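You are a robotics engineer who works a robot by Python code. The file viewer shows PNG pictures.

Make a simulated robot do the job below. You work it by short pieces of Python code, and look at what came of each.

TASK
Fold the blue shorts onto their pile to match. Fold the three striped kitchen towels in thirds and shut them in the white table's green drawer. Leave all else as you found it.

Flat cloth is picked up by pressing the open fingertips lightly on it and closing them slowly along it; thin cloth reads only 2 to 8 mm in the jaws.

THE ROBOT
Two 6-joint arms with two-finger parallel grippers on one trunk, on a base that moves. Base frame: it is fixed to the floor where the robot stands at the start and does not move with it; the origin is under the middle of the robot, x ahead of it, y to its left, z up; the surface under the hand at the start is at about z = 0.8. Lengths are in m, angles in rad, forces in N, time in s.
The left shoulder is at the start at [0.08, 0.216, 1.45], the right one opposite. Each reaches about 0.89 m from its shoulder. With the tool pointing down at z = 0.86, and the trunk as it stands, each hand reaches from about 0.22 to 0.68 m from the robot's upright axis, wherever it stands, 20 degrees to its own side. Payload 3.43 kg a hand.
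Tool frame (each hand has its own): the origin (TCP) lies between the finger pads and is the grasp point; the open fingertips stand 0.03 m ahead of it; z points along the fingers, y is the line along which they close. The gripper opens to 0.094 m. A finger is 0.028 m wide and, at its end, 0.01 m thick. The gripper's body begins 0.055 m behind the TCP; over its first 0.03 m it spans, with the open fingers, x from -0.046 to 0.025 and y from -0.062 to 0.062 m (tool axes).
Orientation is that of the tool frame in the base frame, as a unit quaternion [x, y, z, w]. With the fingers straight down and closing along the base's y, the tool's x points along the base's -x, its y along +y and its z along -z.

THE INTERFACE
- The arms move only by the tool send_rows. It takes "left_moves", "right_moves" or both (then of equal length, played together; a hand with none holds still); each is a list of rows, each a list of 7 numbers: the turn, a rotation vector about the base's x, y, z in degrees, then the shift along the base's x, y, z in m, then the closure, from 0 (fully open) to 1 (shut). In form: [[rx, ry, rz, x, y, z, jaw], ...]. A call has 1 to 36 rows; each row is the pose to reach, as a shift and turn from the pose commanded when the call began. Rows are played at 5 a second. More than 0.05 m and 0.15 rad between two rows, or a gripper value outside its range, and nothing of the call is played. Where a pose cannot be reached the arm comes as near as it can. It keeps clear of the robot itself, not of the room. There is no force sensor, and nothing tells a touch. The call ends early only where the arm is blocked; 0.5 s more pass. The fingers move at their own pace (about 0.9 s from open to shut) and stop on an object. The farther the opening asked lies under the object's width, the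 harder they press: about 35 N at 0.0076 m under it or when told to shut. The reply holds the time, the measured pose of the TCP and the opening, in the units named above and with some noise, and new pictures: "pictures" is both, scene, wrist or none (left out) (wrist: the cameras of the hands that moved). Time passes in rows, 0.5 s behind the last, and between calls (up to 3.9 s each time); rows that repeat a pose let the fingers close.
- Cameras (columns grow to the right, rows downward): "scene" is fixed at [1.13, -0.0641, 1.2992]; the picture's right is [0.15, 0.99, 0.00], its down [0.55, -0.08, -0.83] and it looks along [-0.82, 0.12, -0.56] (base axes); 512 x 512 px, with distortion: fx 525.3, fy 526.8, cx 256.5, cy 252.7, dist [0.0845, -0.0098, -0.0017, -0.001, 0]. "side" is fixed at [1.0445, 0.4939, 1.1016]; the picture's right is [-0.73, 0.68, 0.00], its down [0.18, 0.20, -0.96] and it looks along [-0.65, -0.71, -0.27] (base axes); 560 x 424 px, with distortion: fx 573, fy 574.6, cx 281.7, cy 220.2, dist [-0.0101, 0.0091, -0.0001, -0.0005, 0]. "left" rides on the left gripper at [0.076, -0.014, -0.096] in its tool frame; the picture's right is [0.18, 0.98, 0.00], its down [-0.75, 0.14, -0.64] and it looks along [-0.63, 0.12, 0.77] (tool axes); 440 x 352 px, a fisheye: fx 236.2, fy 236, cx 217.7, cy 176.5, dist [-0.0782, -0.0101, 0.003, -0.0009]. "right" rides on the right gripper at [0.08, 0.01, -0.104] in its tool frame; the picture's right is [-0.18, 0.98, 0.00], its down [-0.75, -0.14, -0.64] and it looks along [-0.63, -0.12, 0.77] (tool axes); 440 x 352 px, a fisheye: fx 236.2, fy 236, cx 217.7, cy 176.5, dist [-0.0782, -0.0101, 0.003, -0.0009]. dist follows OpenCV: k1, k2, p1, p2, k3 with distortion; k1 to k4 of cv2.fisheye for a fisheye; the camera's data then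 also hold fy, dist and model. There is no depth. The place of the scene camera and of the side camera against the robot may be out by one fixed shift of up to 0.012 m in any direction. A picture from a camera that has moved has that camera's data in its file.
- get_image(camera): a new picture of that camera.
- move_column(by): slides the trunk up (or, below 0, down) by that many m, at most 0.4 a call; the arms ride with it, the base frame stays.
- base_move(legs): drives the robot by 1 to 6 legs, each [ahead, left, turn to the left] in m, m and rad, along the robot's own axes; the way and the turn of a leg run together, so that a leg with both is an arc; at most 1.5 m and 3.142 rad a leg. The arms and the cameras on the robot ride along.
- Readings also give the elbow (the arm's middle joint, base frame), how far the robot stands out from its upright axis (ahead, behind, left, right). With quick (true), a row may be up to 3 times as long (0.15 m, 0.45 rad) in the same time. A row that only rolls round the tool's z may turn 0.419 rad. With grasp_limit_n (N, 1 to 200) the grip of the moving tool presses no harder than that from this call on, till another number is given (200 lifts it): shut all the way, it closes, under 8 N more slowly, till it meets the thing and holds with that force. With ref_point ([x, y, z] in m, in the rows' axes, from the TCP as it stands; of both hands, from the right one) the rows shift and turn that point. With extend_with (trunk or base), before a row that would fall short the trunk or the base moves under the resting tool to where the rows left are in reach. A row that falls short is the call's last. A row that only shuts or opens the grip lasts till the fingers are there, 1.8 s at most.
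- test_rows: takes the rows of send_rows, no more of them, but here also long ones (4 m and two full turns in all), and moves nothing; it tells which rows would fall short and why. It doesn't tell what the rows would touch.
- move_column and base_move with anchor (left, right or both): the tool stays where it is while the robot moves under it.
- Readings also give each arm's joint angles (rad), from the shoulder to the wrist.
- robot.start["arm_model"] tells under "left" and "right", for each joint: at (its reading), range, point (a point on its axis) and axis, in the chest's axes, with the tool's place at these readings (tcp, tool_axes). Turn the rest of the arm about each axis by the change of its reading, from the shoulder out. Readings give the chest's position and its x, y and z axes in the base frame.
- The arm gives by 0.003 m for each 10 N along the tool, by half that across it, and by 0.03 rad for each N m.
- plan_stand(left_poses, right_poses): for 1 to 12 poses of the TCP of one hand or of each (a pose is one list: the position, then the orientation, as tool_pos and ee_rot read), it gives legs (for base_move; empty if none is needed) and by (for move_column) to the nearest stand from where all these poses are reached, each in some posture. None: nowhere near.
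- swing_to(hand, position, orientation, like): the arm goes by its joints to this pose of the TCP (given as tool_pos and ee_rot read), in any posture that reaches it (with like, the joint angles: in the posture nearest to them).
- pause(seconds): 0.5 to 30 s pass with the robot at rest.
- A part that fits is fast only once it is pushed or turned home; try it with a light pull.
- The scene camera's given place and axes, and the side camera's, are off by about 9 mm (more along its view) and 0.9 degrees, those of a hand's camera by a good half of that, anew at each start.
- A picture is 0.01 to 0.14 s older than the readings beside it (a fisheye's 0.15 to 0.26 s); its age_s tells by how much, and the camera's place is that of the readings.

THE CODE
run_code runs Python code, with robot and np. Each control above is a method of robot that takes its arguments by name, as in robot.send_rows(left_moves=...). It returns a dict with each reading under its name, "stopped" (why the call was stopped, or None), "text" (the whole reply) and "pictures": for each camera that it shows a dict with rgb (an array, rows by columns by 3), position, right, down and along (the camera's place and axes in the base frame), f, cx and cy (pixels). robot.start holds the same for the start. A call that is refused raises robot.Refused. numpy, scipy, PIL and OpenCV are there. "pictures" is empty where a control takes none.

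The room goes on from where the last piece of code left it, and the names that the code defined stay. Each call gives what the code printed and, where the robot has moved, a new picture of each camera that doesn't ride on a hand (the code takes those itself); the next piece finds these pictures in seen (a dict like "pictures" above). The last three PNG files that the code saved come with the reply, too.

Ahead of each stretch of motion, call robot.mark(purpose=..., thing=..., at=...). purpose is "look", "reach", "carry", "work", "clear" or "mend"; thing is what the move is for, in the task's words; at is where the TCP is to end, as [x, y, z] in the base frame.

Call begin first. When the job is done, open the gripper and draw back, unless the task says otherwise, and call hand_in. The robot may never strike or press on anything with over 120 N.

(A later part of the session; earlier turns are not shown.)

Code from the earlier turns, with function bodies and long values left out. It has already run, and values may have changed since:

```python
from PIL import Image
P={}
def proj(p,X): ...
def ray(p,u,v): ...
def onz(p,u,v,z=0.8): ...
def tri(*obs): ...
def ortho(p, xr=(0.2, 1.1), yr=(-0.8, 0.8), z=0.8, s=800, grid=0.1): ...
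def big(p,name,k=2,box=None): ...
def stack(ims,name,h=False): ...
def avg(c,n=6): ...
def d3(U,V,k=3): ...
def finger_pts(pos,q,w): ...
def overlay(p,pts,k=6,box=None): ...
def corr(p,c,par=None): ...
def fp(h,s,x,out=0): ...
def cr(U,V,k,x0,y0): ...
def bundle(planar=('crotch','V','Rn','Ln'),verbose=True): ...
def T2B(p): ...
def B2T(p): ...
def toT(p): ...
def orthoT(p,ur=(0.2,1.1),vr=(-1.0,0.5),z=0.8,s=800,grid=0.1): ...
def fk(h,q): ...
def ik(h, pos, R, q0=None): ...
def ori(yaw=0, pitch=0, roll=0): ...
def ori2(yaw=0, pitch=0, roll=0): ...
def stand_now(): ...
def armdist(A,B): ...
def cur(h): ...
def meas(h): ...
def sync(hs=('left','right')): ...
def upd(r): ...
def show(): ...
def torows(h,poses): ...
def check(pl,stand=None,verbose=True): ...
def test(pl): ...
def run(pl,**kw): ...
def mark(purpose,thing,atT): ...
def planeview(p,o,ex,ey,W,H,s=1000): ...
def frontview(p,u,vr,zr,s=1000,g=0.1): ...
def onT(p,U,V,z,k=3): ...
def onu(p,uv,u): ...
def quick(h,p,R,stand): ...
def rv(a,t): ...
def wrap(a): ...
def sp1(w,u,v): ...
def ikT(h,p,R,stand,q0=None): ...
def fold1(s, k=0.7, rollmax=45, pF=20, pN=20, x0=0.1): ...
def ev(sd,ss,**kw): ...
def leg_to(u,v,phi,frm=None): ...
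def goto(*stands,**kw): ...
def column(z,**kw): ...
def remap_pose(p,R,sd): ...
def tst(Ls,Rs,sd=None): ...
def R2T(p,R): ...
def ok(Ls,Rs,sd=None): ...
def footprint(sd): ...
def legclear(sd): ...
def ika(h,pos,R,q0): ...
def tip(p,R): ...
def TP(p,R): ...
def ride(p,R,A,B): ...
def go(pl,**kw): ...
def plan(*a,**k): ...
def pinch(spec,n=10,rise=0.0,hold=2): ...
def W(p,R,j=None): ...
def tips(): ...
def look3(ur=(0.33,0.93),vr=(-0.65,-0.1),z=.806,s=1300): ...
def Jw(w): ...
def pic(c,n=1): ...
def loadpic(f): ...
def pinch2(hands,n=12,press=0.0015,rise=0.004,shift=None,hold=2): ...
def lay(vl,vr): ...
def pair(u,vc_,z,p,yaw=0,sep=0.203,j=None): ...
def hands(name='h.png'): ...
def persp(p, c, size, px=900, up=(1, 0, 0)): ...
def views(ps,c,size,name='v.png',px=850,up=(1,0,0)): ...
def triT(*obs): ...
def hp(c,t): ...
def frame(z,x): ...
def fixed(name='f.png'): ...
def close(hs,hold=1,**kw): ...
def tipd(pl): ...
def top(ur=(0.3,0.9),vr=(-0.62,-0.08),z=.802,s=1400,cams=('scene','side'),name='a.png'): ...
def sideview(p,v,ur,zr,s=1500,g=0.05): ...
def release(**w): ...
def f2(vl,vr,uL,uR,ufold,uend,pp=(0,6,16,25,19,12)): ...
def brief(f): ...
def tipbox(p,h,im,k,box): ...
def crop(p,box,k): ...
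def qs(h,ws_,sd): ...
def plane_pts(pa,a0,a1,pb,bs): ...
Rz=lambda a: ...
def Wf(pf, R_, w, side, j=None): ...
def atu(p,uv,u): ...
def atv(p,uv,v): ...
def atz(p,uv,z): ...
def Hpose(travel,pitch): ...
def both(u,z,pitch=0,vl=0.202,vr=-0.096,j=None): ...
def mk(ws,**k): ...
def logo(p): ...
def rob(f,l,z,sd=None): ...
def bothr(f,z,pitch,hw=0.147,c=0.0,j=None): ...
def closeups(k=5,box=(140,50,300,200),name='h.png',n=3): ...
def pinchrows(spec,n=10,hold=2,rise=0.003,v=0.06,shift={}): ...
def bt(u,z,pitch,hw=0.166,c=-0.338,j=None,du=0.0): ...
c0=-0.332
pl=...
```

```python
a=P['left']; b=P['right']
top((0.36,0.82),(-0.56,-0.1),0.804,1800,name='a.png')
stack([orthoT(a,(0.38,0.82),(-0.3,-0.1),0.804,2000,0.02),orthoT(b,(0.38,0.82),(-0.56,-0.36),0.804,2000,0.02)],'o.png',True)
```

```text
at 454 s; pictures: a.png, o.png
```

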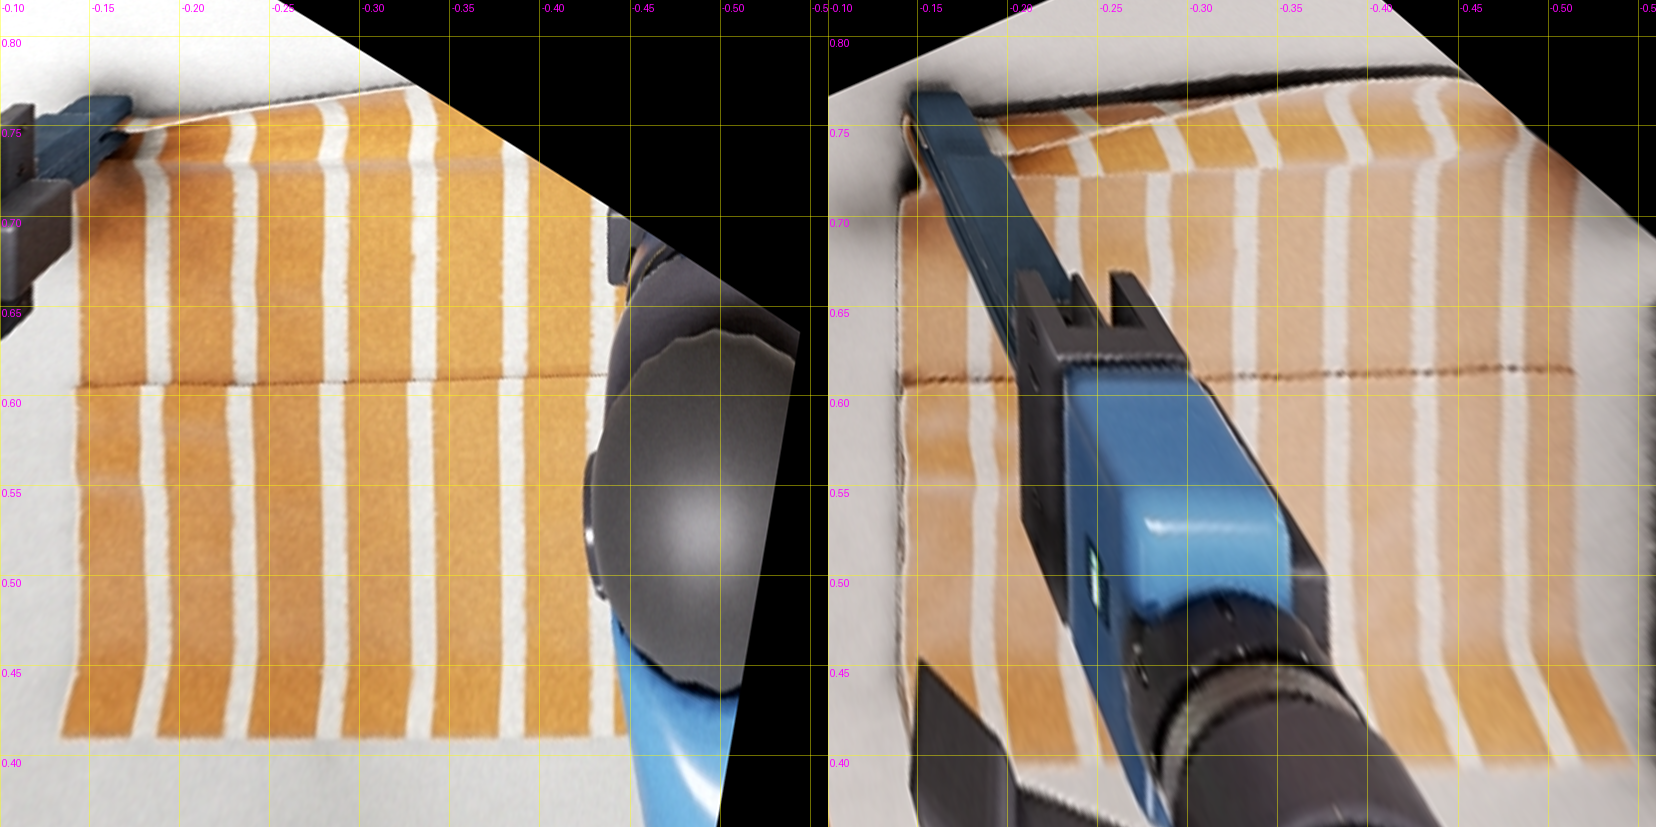

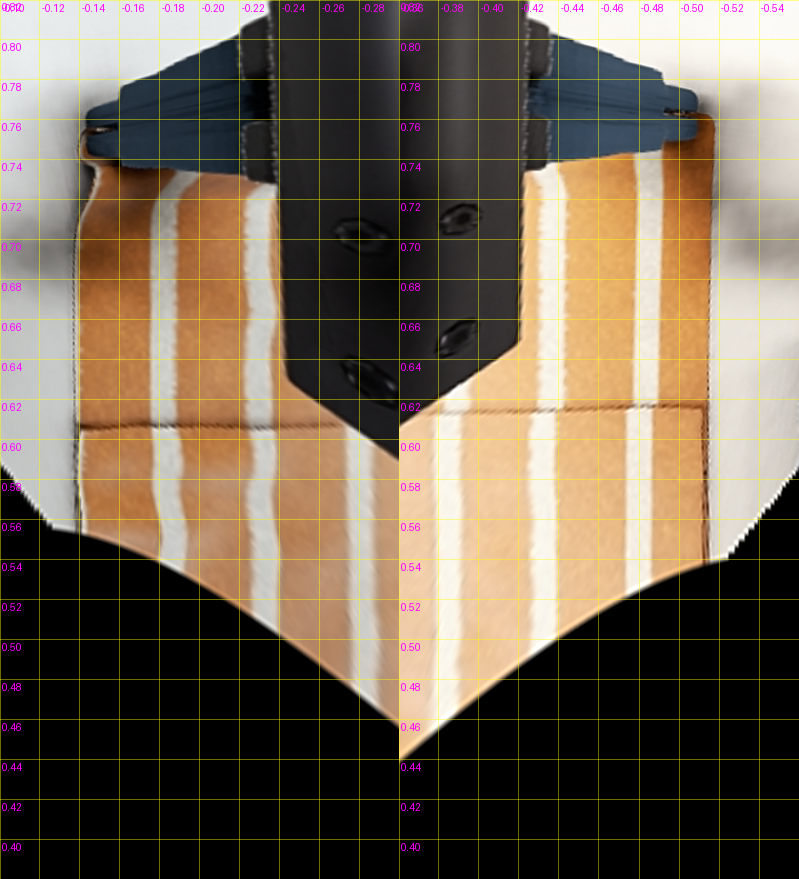

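```python
def bt2(u,z,pitch,du=0.005,j=None): return W([u-du,-0.157,z],ori(-90,pitch),j), W([u+du,-0.497,z],ori(90,pitch),j)
mark('work','orange striped towel',[0.44,-0.497,0.845])
pl=mk([bt2(0.745,0.845,2),bt2(0.70,0.903,10),bt2(0.61,0.953,22),bt2(0.525,0.917,24),bt2(0.467,0.855,24),bt2(0.445,0.818,24)],v=[0.1,0.14,0.14,0.14,0.12,0.08]); check(pl)
if go(pl):
    tips(); top((0.36,0.82),(-0.56,-0.1),0.808,1800,name='a.png'); hands('h.png')
```

```text
rows 22 ik err [0. 0.] at [0 0] arm dist 0.325 at 21 elbow z 1.021 dq 0.19 
  end q {'left': array([ 0.32, -0.59,  0.  ,  2.18,  0.14, -1.19, -1.92]), 'right': array([-0.75, -0.43,  0.  ,  2.09, -0.29, -1.36, -0.8 ])}
left hand would fall short: row 19, 20, 21, 22 (row 19: the arm would meet the robot's body; short by 0.005 m and 0.0 rad; no clear posture reaches the last pose from here; it does with the base 0.071 m ahead and 0.071 to the left; it does with the tool turned by [-0.105, 0.244, 0.0] rad about the base axes; with extend_with the robot looks for a place from which the rows are in reach)
rows 22 ik err [0. 0.] at [0 0] arm dist 0.325 at 21 elbow z 1.021 dq 0.19 
  end q {'left': array([ 0.32, -0.59,  0.  ,  2.18,  0.14, -1.19, -1.92]), 'right': array([-0.75, -0.43,  0.  ,  2.09, -0.29, -1.36, -0.8 ])}
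NOT RUN
at 454 s; pictures: scene, side
```

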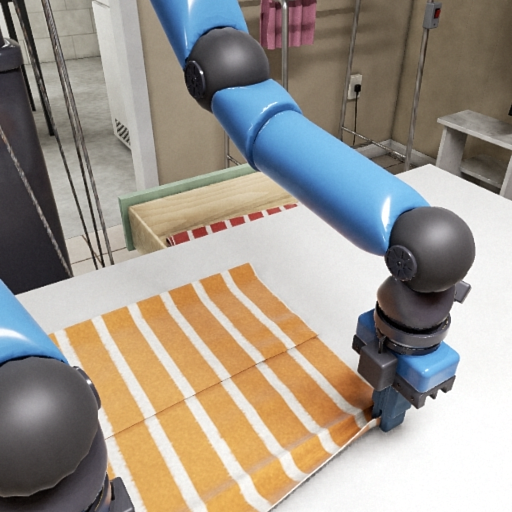

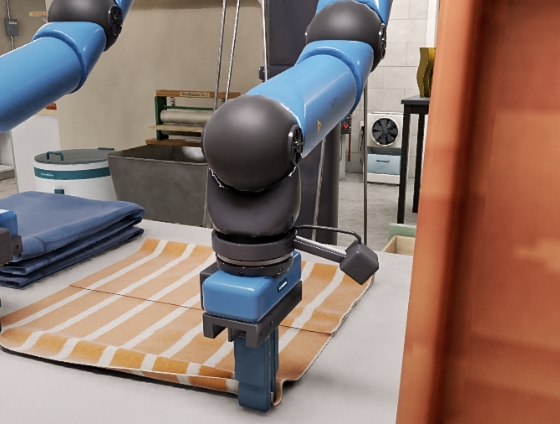

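```python
for pe in (16,12,8):
    pl=mk([bt2(0.745,0.845,2),bt2(0.70,0.903,10),bt2(0.61,0.953,22),bt2(0.525,0.917,20),bt2(0.467,0.855,pe+1),bt2(0.445,0.818,pe)],v=[0.1,0.14,0.14,0.14,0.12,0.08])
    if 'every row' in test(pl)['text']: break
print(pe)
if go(pl):
    tips(); top((0.36,0.82),(-0.56,-0.1),0.808,1800,name='a.png'); hands('h.png')
```

```text
every row is in reach
16
every row is in reach
t 458.5 stopped None stand [ 0.1269 -0.4201  0.2587  1.3849]
left T [ 0.4316 -0.1566  0.8459] err [-0.0001  0.0004 -0.0009] rot err 0.4 w 0.0019 q [ 0.26 -0.5   0.    2.17  0.07 -1.39 -1.84]
right T [ 0.4413 -0.4965  0.8463] err [-0.0005  0.0005 -0.0005] rot err 0.5 w 0.0019 q [-0.66 -0.36  0.    2.08 -0.18 -1.5  -0.91]
left tip [ 0.44   -0.1565  0.8171] z [ 0.279   0.0026 -0.9603] y [0.9603 0.0053 0.279 ]
right tip [ 0.4497 -0.4967  0.8175] z [ 0.28   -0.0072 -0.96  ] y [-0.96    0.0006 -0.2801]
at 459 s; pictures: scene, side, a.png, h.png
```

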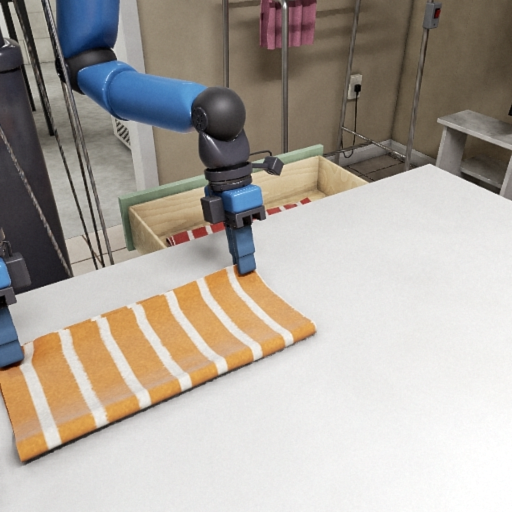

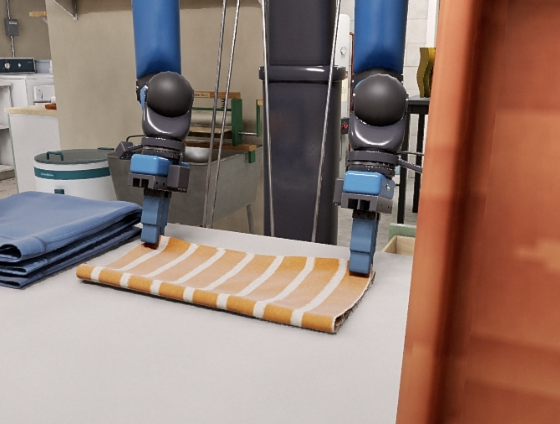

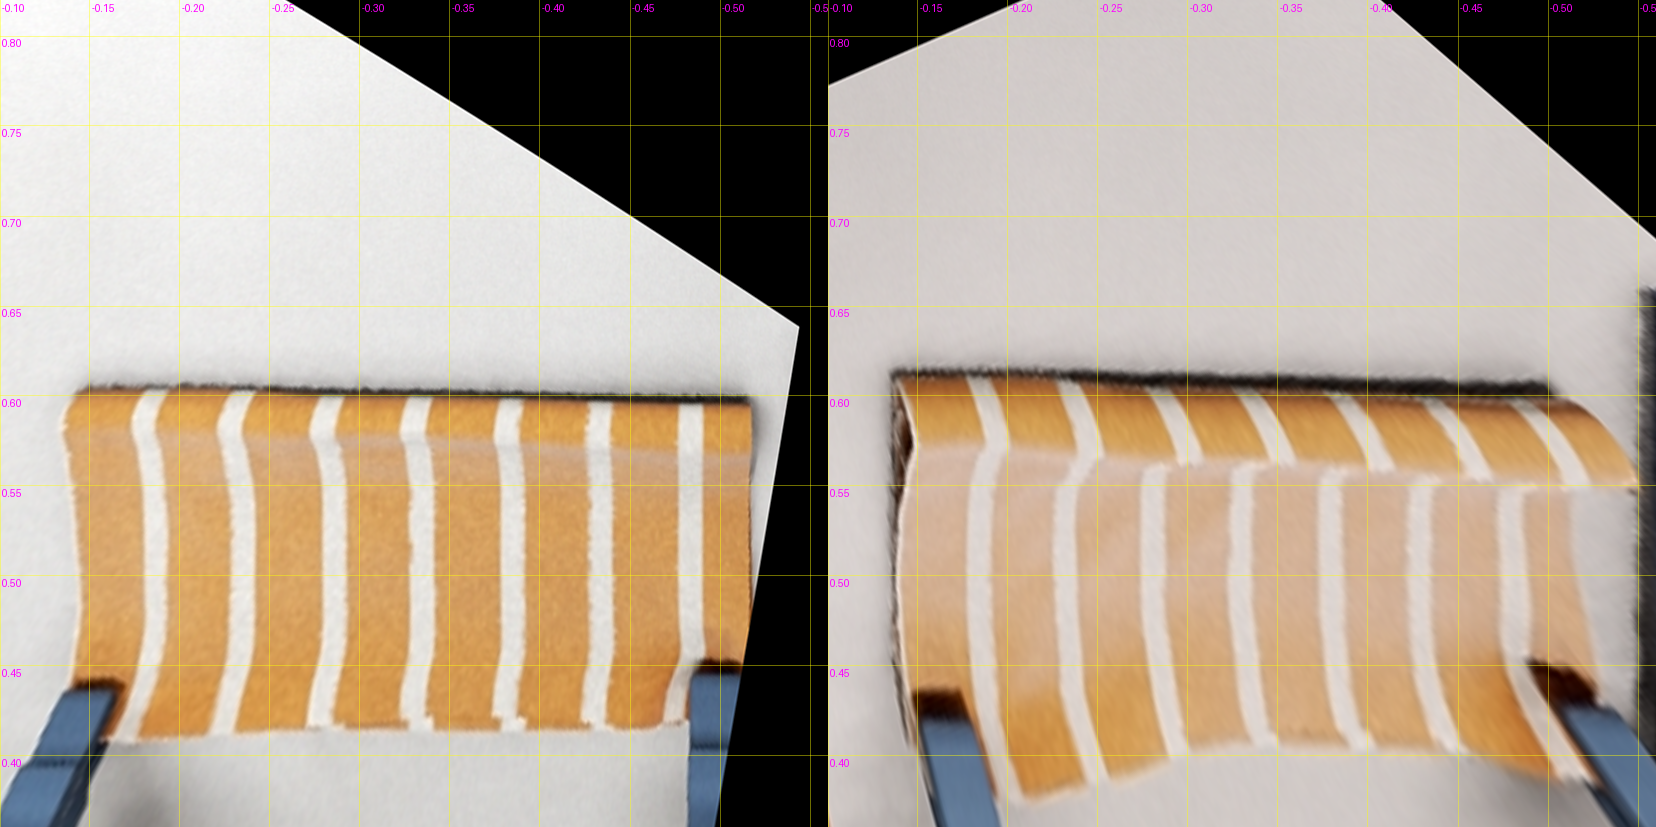

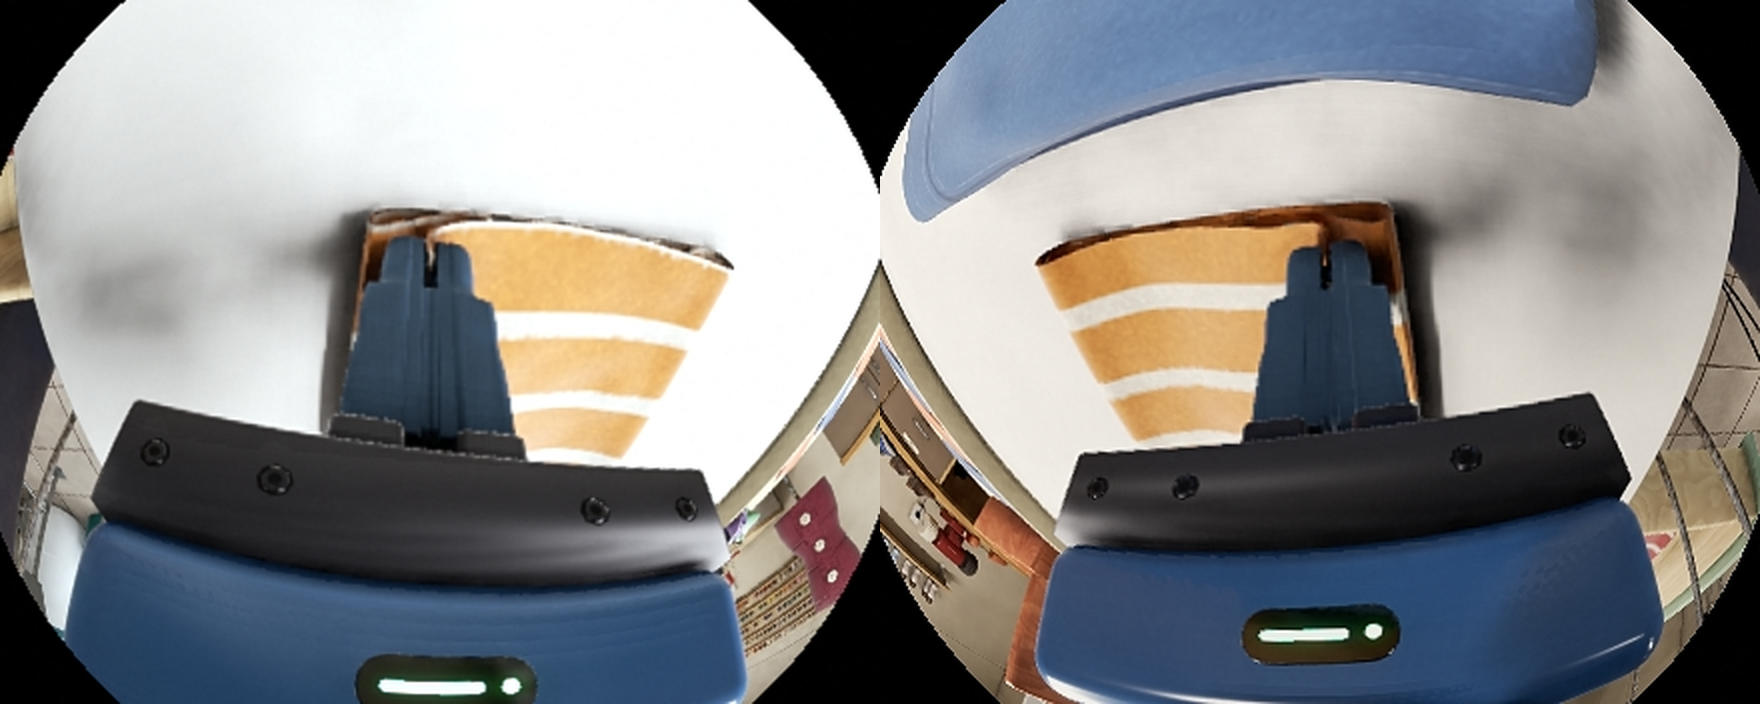

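```python
mark('clear','orange striped towel',[0.44,-0.497,0.88])
w=bt2(0.436,0.823,16); jr=Jw(0.030)
pl={h:[(*cur(h)[:2],jr),(*w[i][:2],jr),(*w[i][:2],jr)] for i,h in enumerate(('left','right'))}
if go(pl):
    mark('reach','orange striped towel',[0.578,-0.478,0.83])
    j=Jw(0.056)
    pl=plan(L=[bt2(0.435,0.85,12)[0],W([0.52,-0.172,0.865],ori(-90,4),j),W([0.583,-0.18,0.835],ori(-91,-2))],R=[bt2(0.435,0.85,12)[1],W([0.52,-0.485,0.865],ori(90,4),j),W([0.577,-0.478,0.835],ori(89,-2))],v=[0.1,0.18,0.14])
    if go(pl):
        tips(); closeups(k=4,box=(110,40,330,200)); a=P['left']; b=P['right']
        stack([orthoT(a,(0.40,0.66),(-0.26,-0.10),0.808,3500,0.02),orthoT(b,(0.40,0.66),(-0.55,-0.39),0.808,3500,0.02)],'o.png',True); print(logo(b))
        fixed('f.png')
```

```text
every row is in reach
t 460.0 stopped None stand [ 0.1269 -0.4202  0.2587  1.3849]
left T [ 0.4227 -0.1567  0.851 ] err [-0.0001  0.0003 -0.0008] rot err 0.4 w 0.03 q [ 0.29 -0.52  0.    2.2   0.09 -1.4  -1.86]
right T [ 0.4316 -0.4974  0.8518] err [-0.0011 -0.0004 -0.    ] rot err 0.2 w 0.03 q [-0.68 -0.38  0.    2.11 -0.18 -1.52 -0.9 ]
every row is in reach
t 462.5 stopped None stand [ 0.1269 -0.4202  0.2587  1.3849]
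left T [ 0.5844 -0.1795  0.8645] err [ 0.0004  0.0005 -0.0005] rot err 0.2 w 0.0562 q [ 0.06  0.1   0.    1.72  0.   -1.85 -1.65]
right T [ 0.5775 -0.4781  0.8649] err [-0.0006 -0.0001 -0.0001] rot err 0.3 w 0.0566 q [-0.39  0.15  0.    1.65  0.02 -1.83 -1.16]
left tip [ 0.5834 -0.1796  0.8345] z [-0.0339 -0.003  -0.9994] y [ 0.9993 -0.0145 -0.0338]
right tip [ 0.5765 -0.478   0.8349] z [-0.0338  0.0042 -0.9994] y [-0.9993  0.0144  0.0338]
[(np.float64(241.4), np.float64(319.2), 44), (np.float64(207.4), np.float64(320.6), 205)]
at 462 s; pictures: scene, side, h.png, o.png, f.png
```

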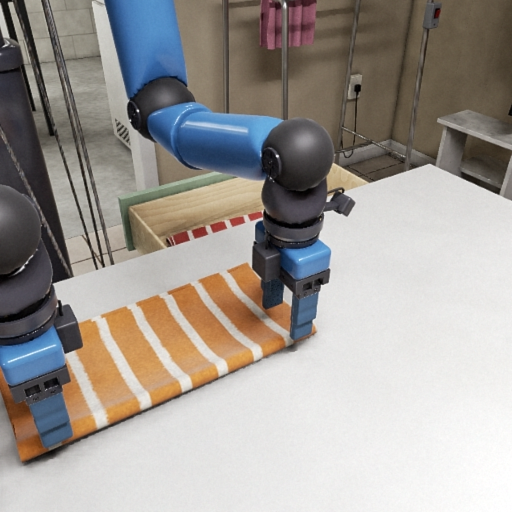

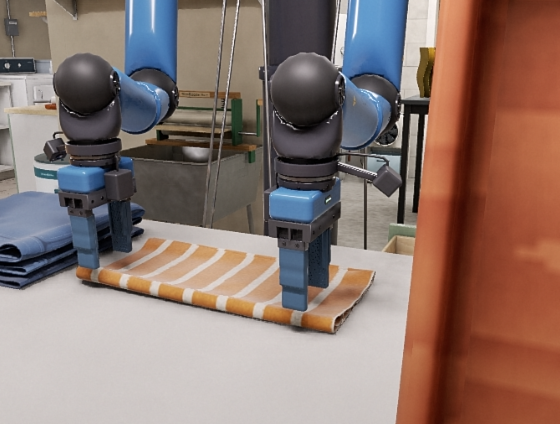

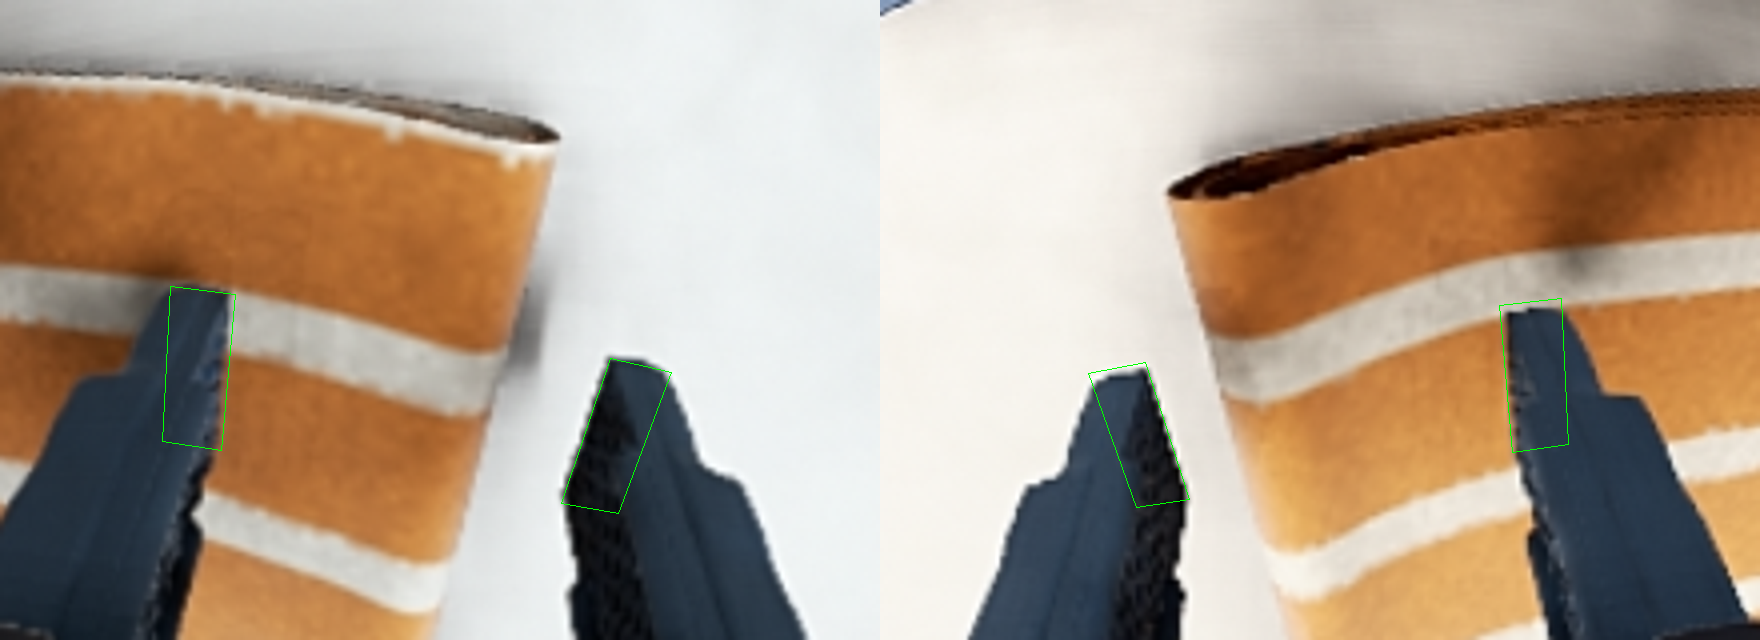

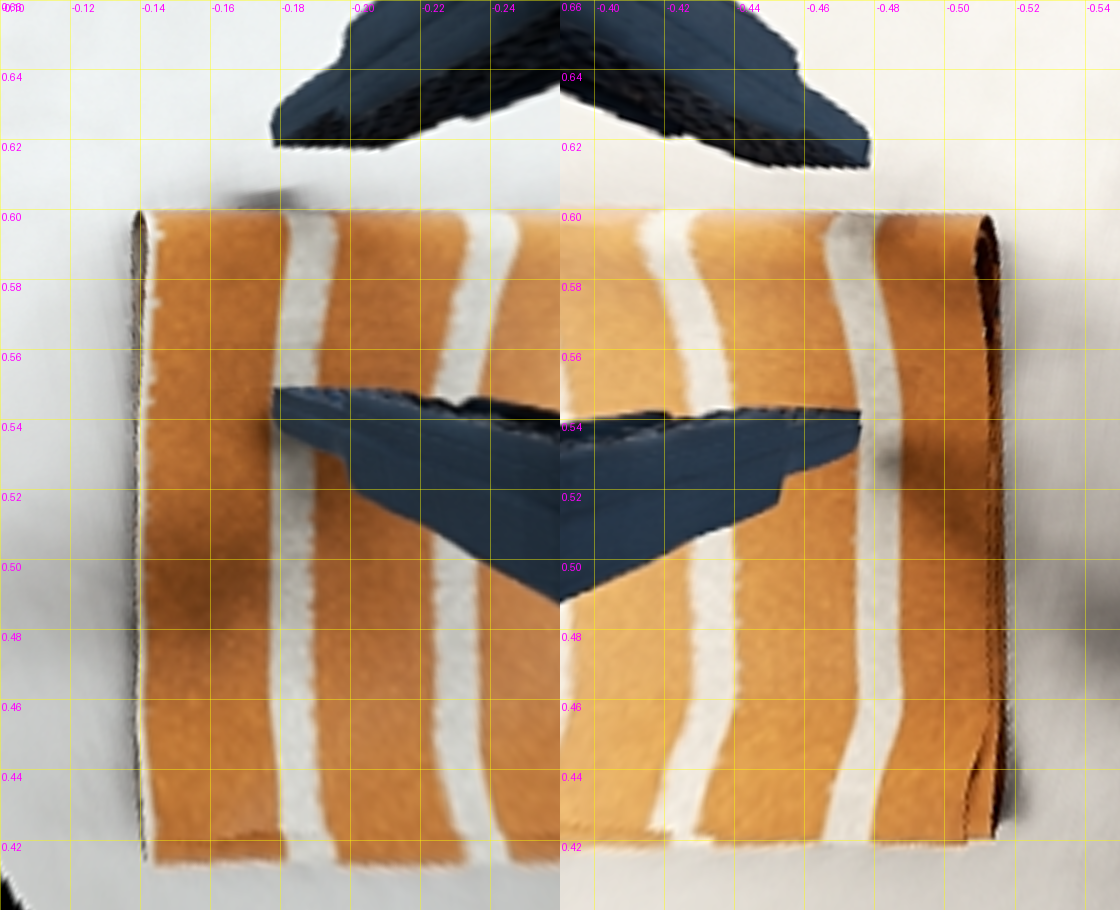

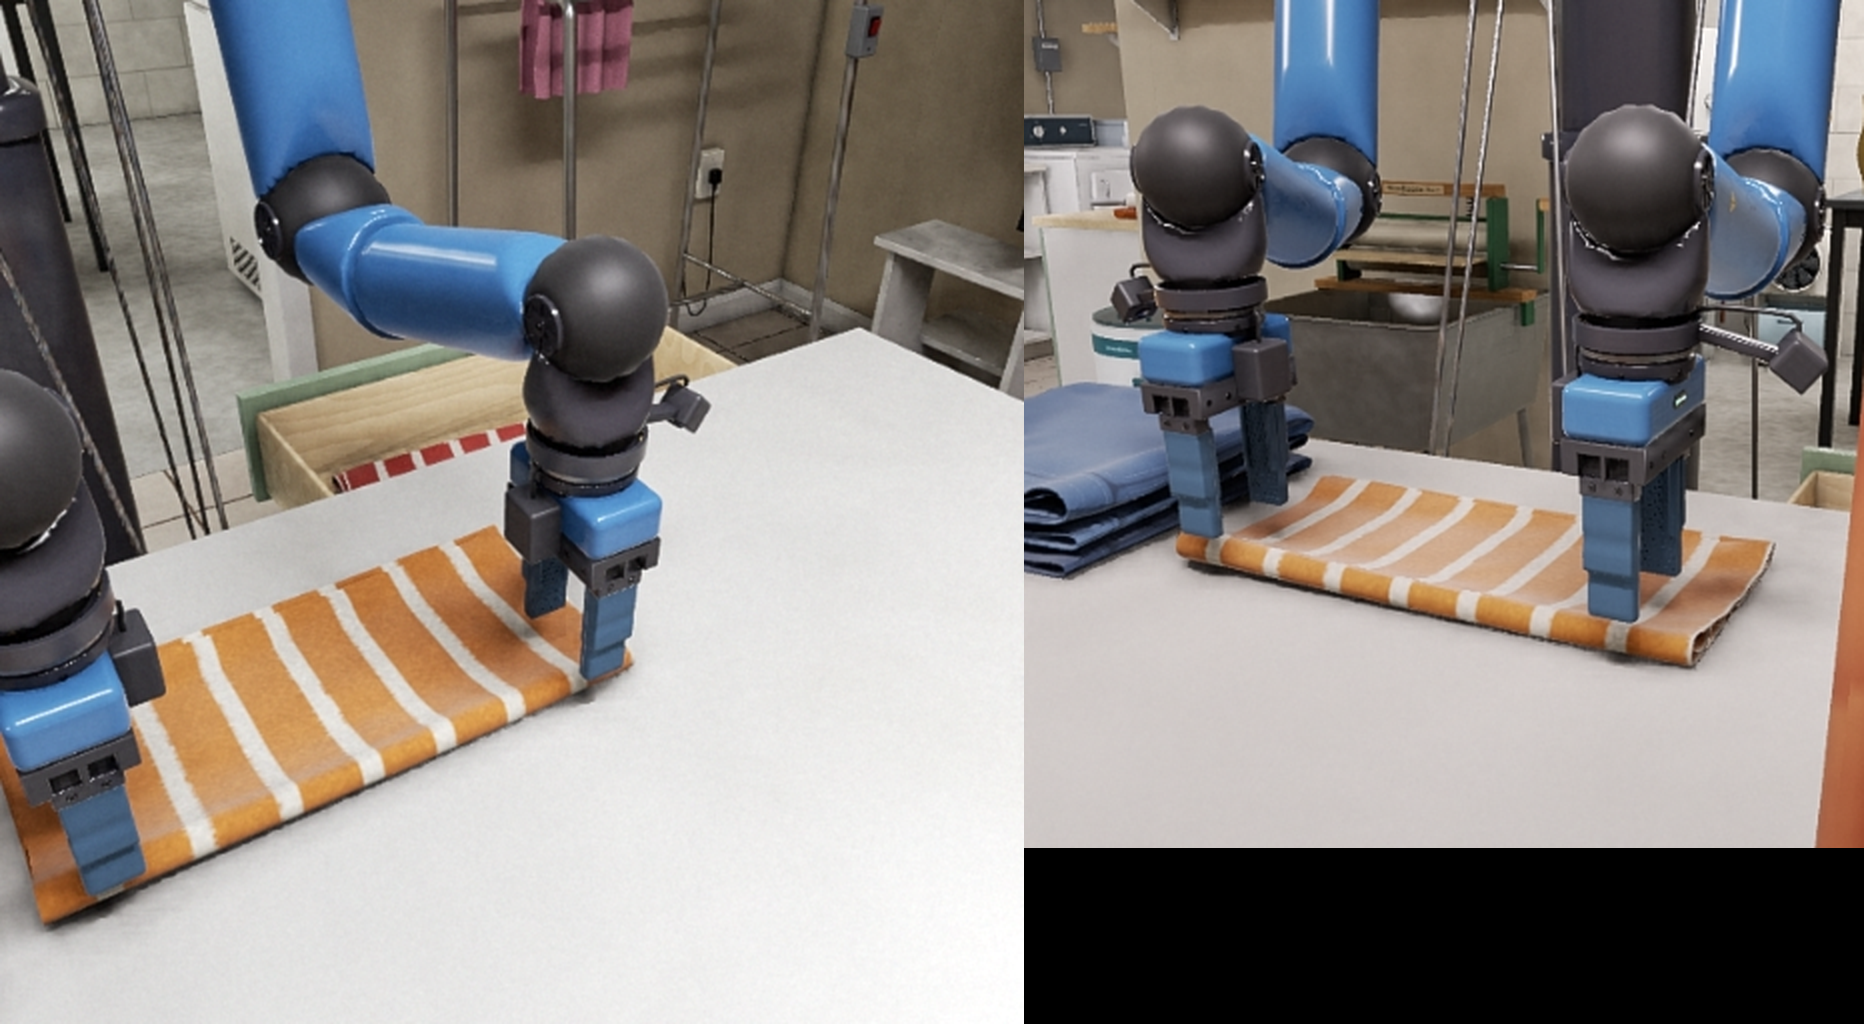

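```python
pl=pinchrows({'left':([0.578,-0.18,0.8006],ori(-90,-2)),'right':([0.577,-0.476,0.8004],ori(90,-2))},n=10,shift={'left':[-0.003,0,0],'right':[-0.003,0,0]})
if go(pl):
    tips(); a=pic('left',3); b=pic('right',3)
    stack([Image.fromarray(a['rgb']).crop((160,70,270,170)).resize((880,800),Image.BICUBIC),Image.fromarray(b['rgb']).crop((170,65,280,165)).resize((880,800),Image.BICUBIC)],'h.png',True); fixed('f.png')
```

```text
every row is in reach
t 469.7 stopped None stand [ 0.1269 -0.4202  0.2587  1.3849]
left T [ 0.5773 -0.18    0.8342] err [0.0012 0.     0.0006] rot err 0.1 w 0.0103 q [ 0.06  0.07  0.    1.66 -0.   -1.76 -1.64]
right T [ 0.5751 -0.475   0.8346] err [0.0001 0.001  0.0012] rot err 0.3 w 0.008 q [-0.4   0.15  0.    1.57  0.02 -1.74 -1.17]
left tip [ 0.5762 -0.18    0.8042] z [-0.036   0.0001 -0.9994] y [ 0.9994 -0.     -0.036 ]
right tip [ 0.5741 -0.4749  0.8046] z [-0.0327  0.0023 -0.9995] y [-0.9995 -0.0044  0.0327]
at 470 s; pictures: scene, side, h.png, f.png
```

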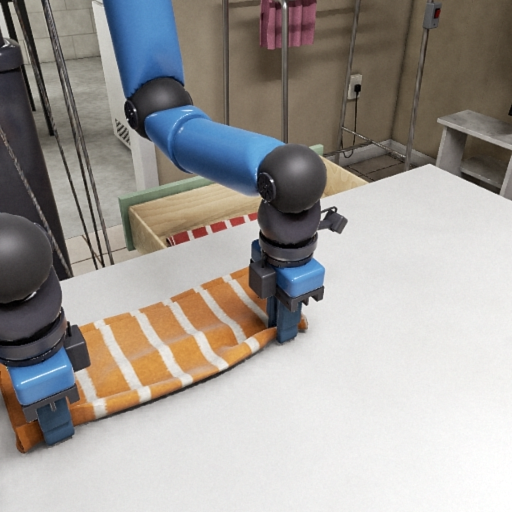

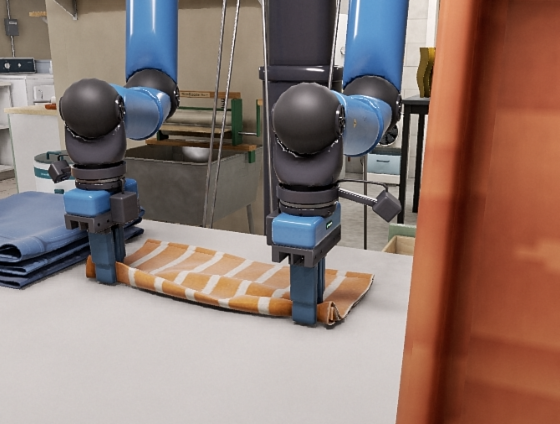

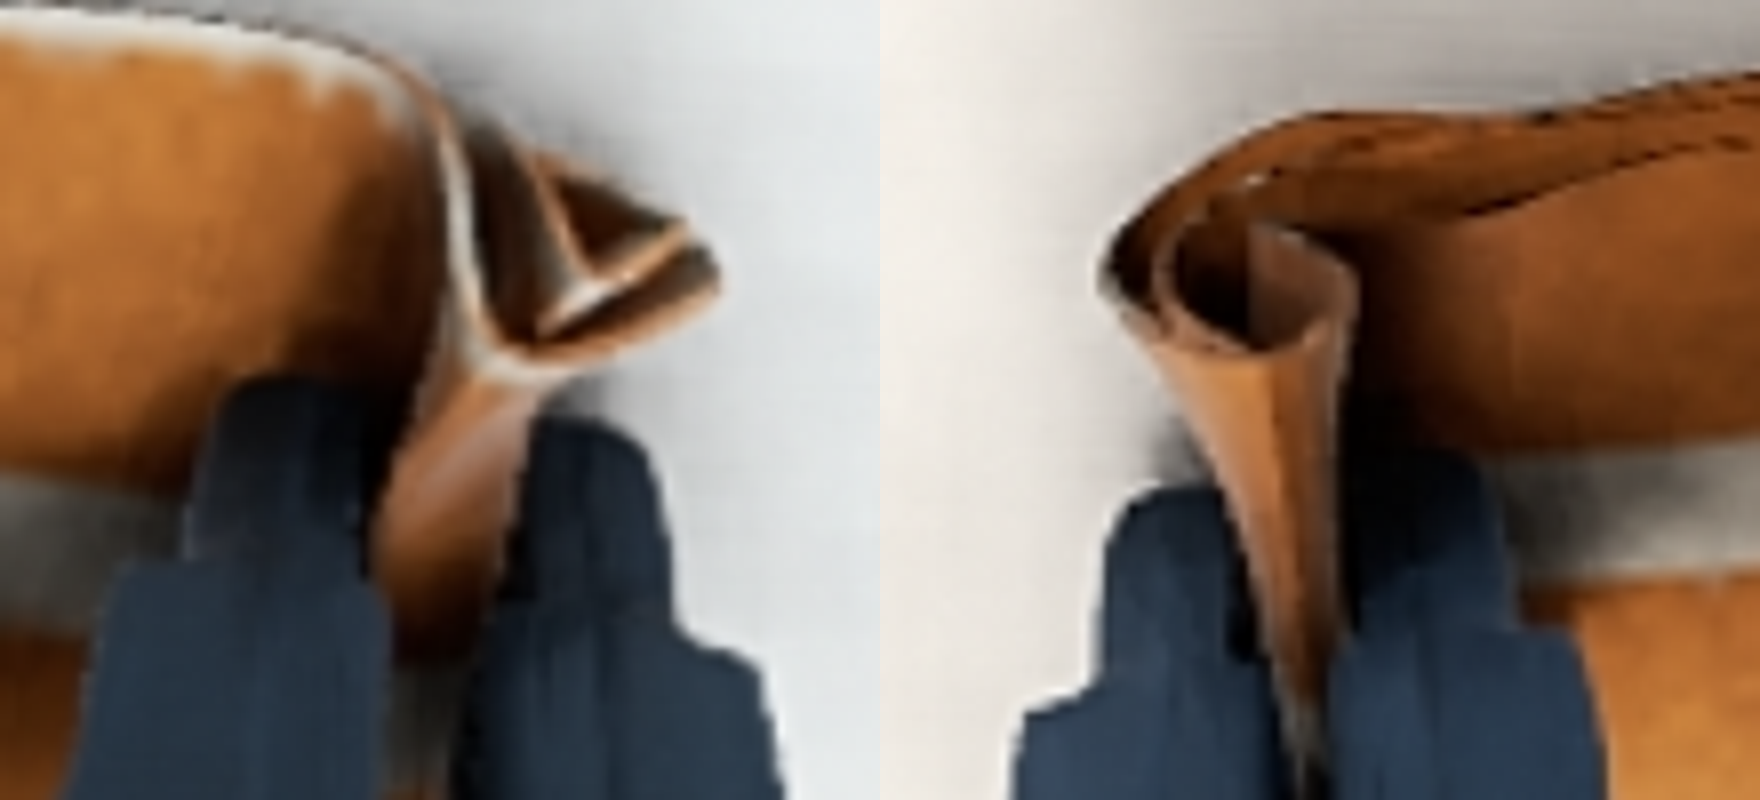

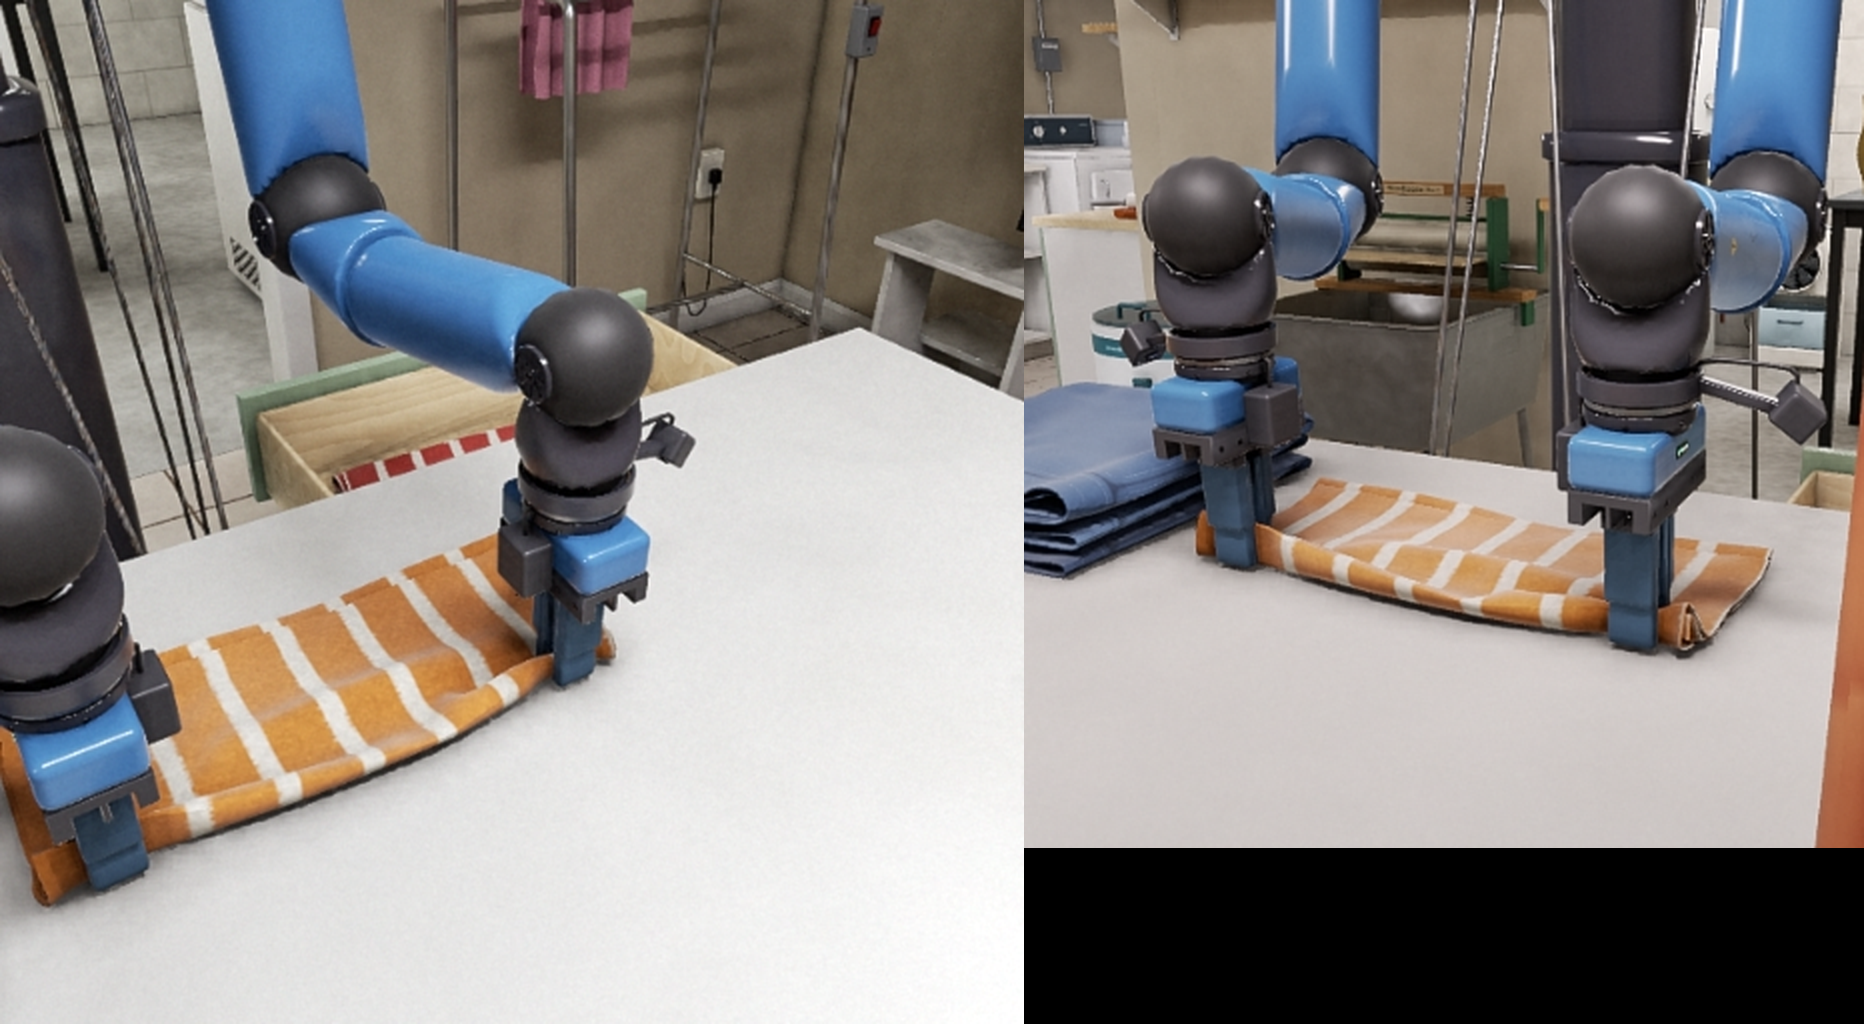

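```python
mark('carry','orange striped towel',[0.22,-0.094,0.70])
column(1.46)
def bt3(u,z,pitch,c=-0.3275,hw=0.148,j=None): return W([u,c+hw,z],ori(-90,pitch),j), W([u,c-hw,z],ori(90,pitch),j)
pl=mk([bt3(0.575,0.94,6),bt3(0.57,1.01,15)],v=[0.12,0.12])
if go(pl):
    tips(); fixed('f.png'); a=pic('left',3); b=pic('right',3)
    stack([Image.fromarray(a['rgb']).crop((130,25,290,185)).resize((800,800),Image.BICUBIC),Image.fromarray(b['rgb']).crop((160,30,320,190)).resize((800,800),Image.BICUBIC)],'h.png',True)
```

```text
t 471.5 stopped None stand [ 0.1269 -0.4202  0.2587  1.4601]
left T [ 0.5767 -0.1796  0.9074] err [0. 0. 0.] rot err 0.0 w 0.0046 q [ 0.06  0.07  0.    1.65 -0.   -1.76 -1.64]
right T [ 0.5743 -0.4757  0.9078] err [0. 0. 0.] rot err 0.0 w 0.0072 q [-0.4   0.14  0.    1.56  0.01 -1.74 -1.17]
every row is in reach
t 474.0 stopped None stand [ 0.1269 -0.4201  0.2587  1.4601]
left T [ 0.5623 -0.1791  1.0394] err [0.0001 0.0004 0.0004] rot err 0.2 w 0.0046 q [ 0.08 -0.05  0.    2.19  0.02 -1.88 -1.64]
right T [ 0.5624 -0.4752  1.0397] err [0.0002 0.0003 0.0007] rot err 0.4 w 0.0072 q [-0.48  0.05  0.    2.08 -0.14 -1.9  -1.14]
left tip [ 0.5701 -0.1792  1.0104] z [ 0.2585 -0.0024 -0.966 ] y [0.966  0.0009 0.2585]
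right tip [ 0.5703 -0.4754  1.0107] z [ 0.2606 -0.0061 -0.9654] y [-0.9654  0.0014 -0.2607]
at 475 s; pictures: scene, side, f.png, h.png
```

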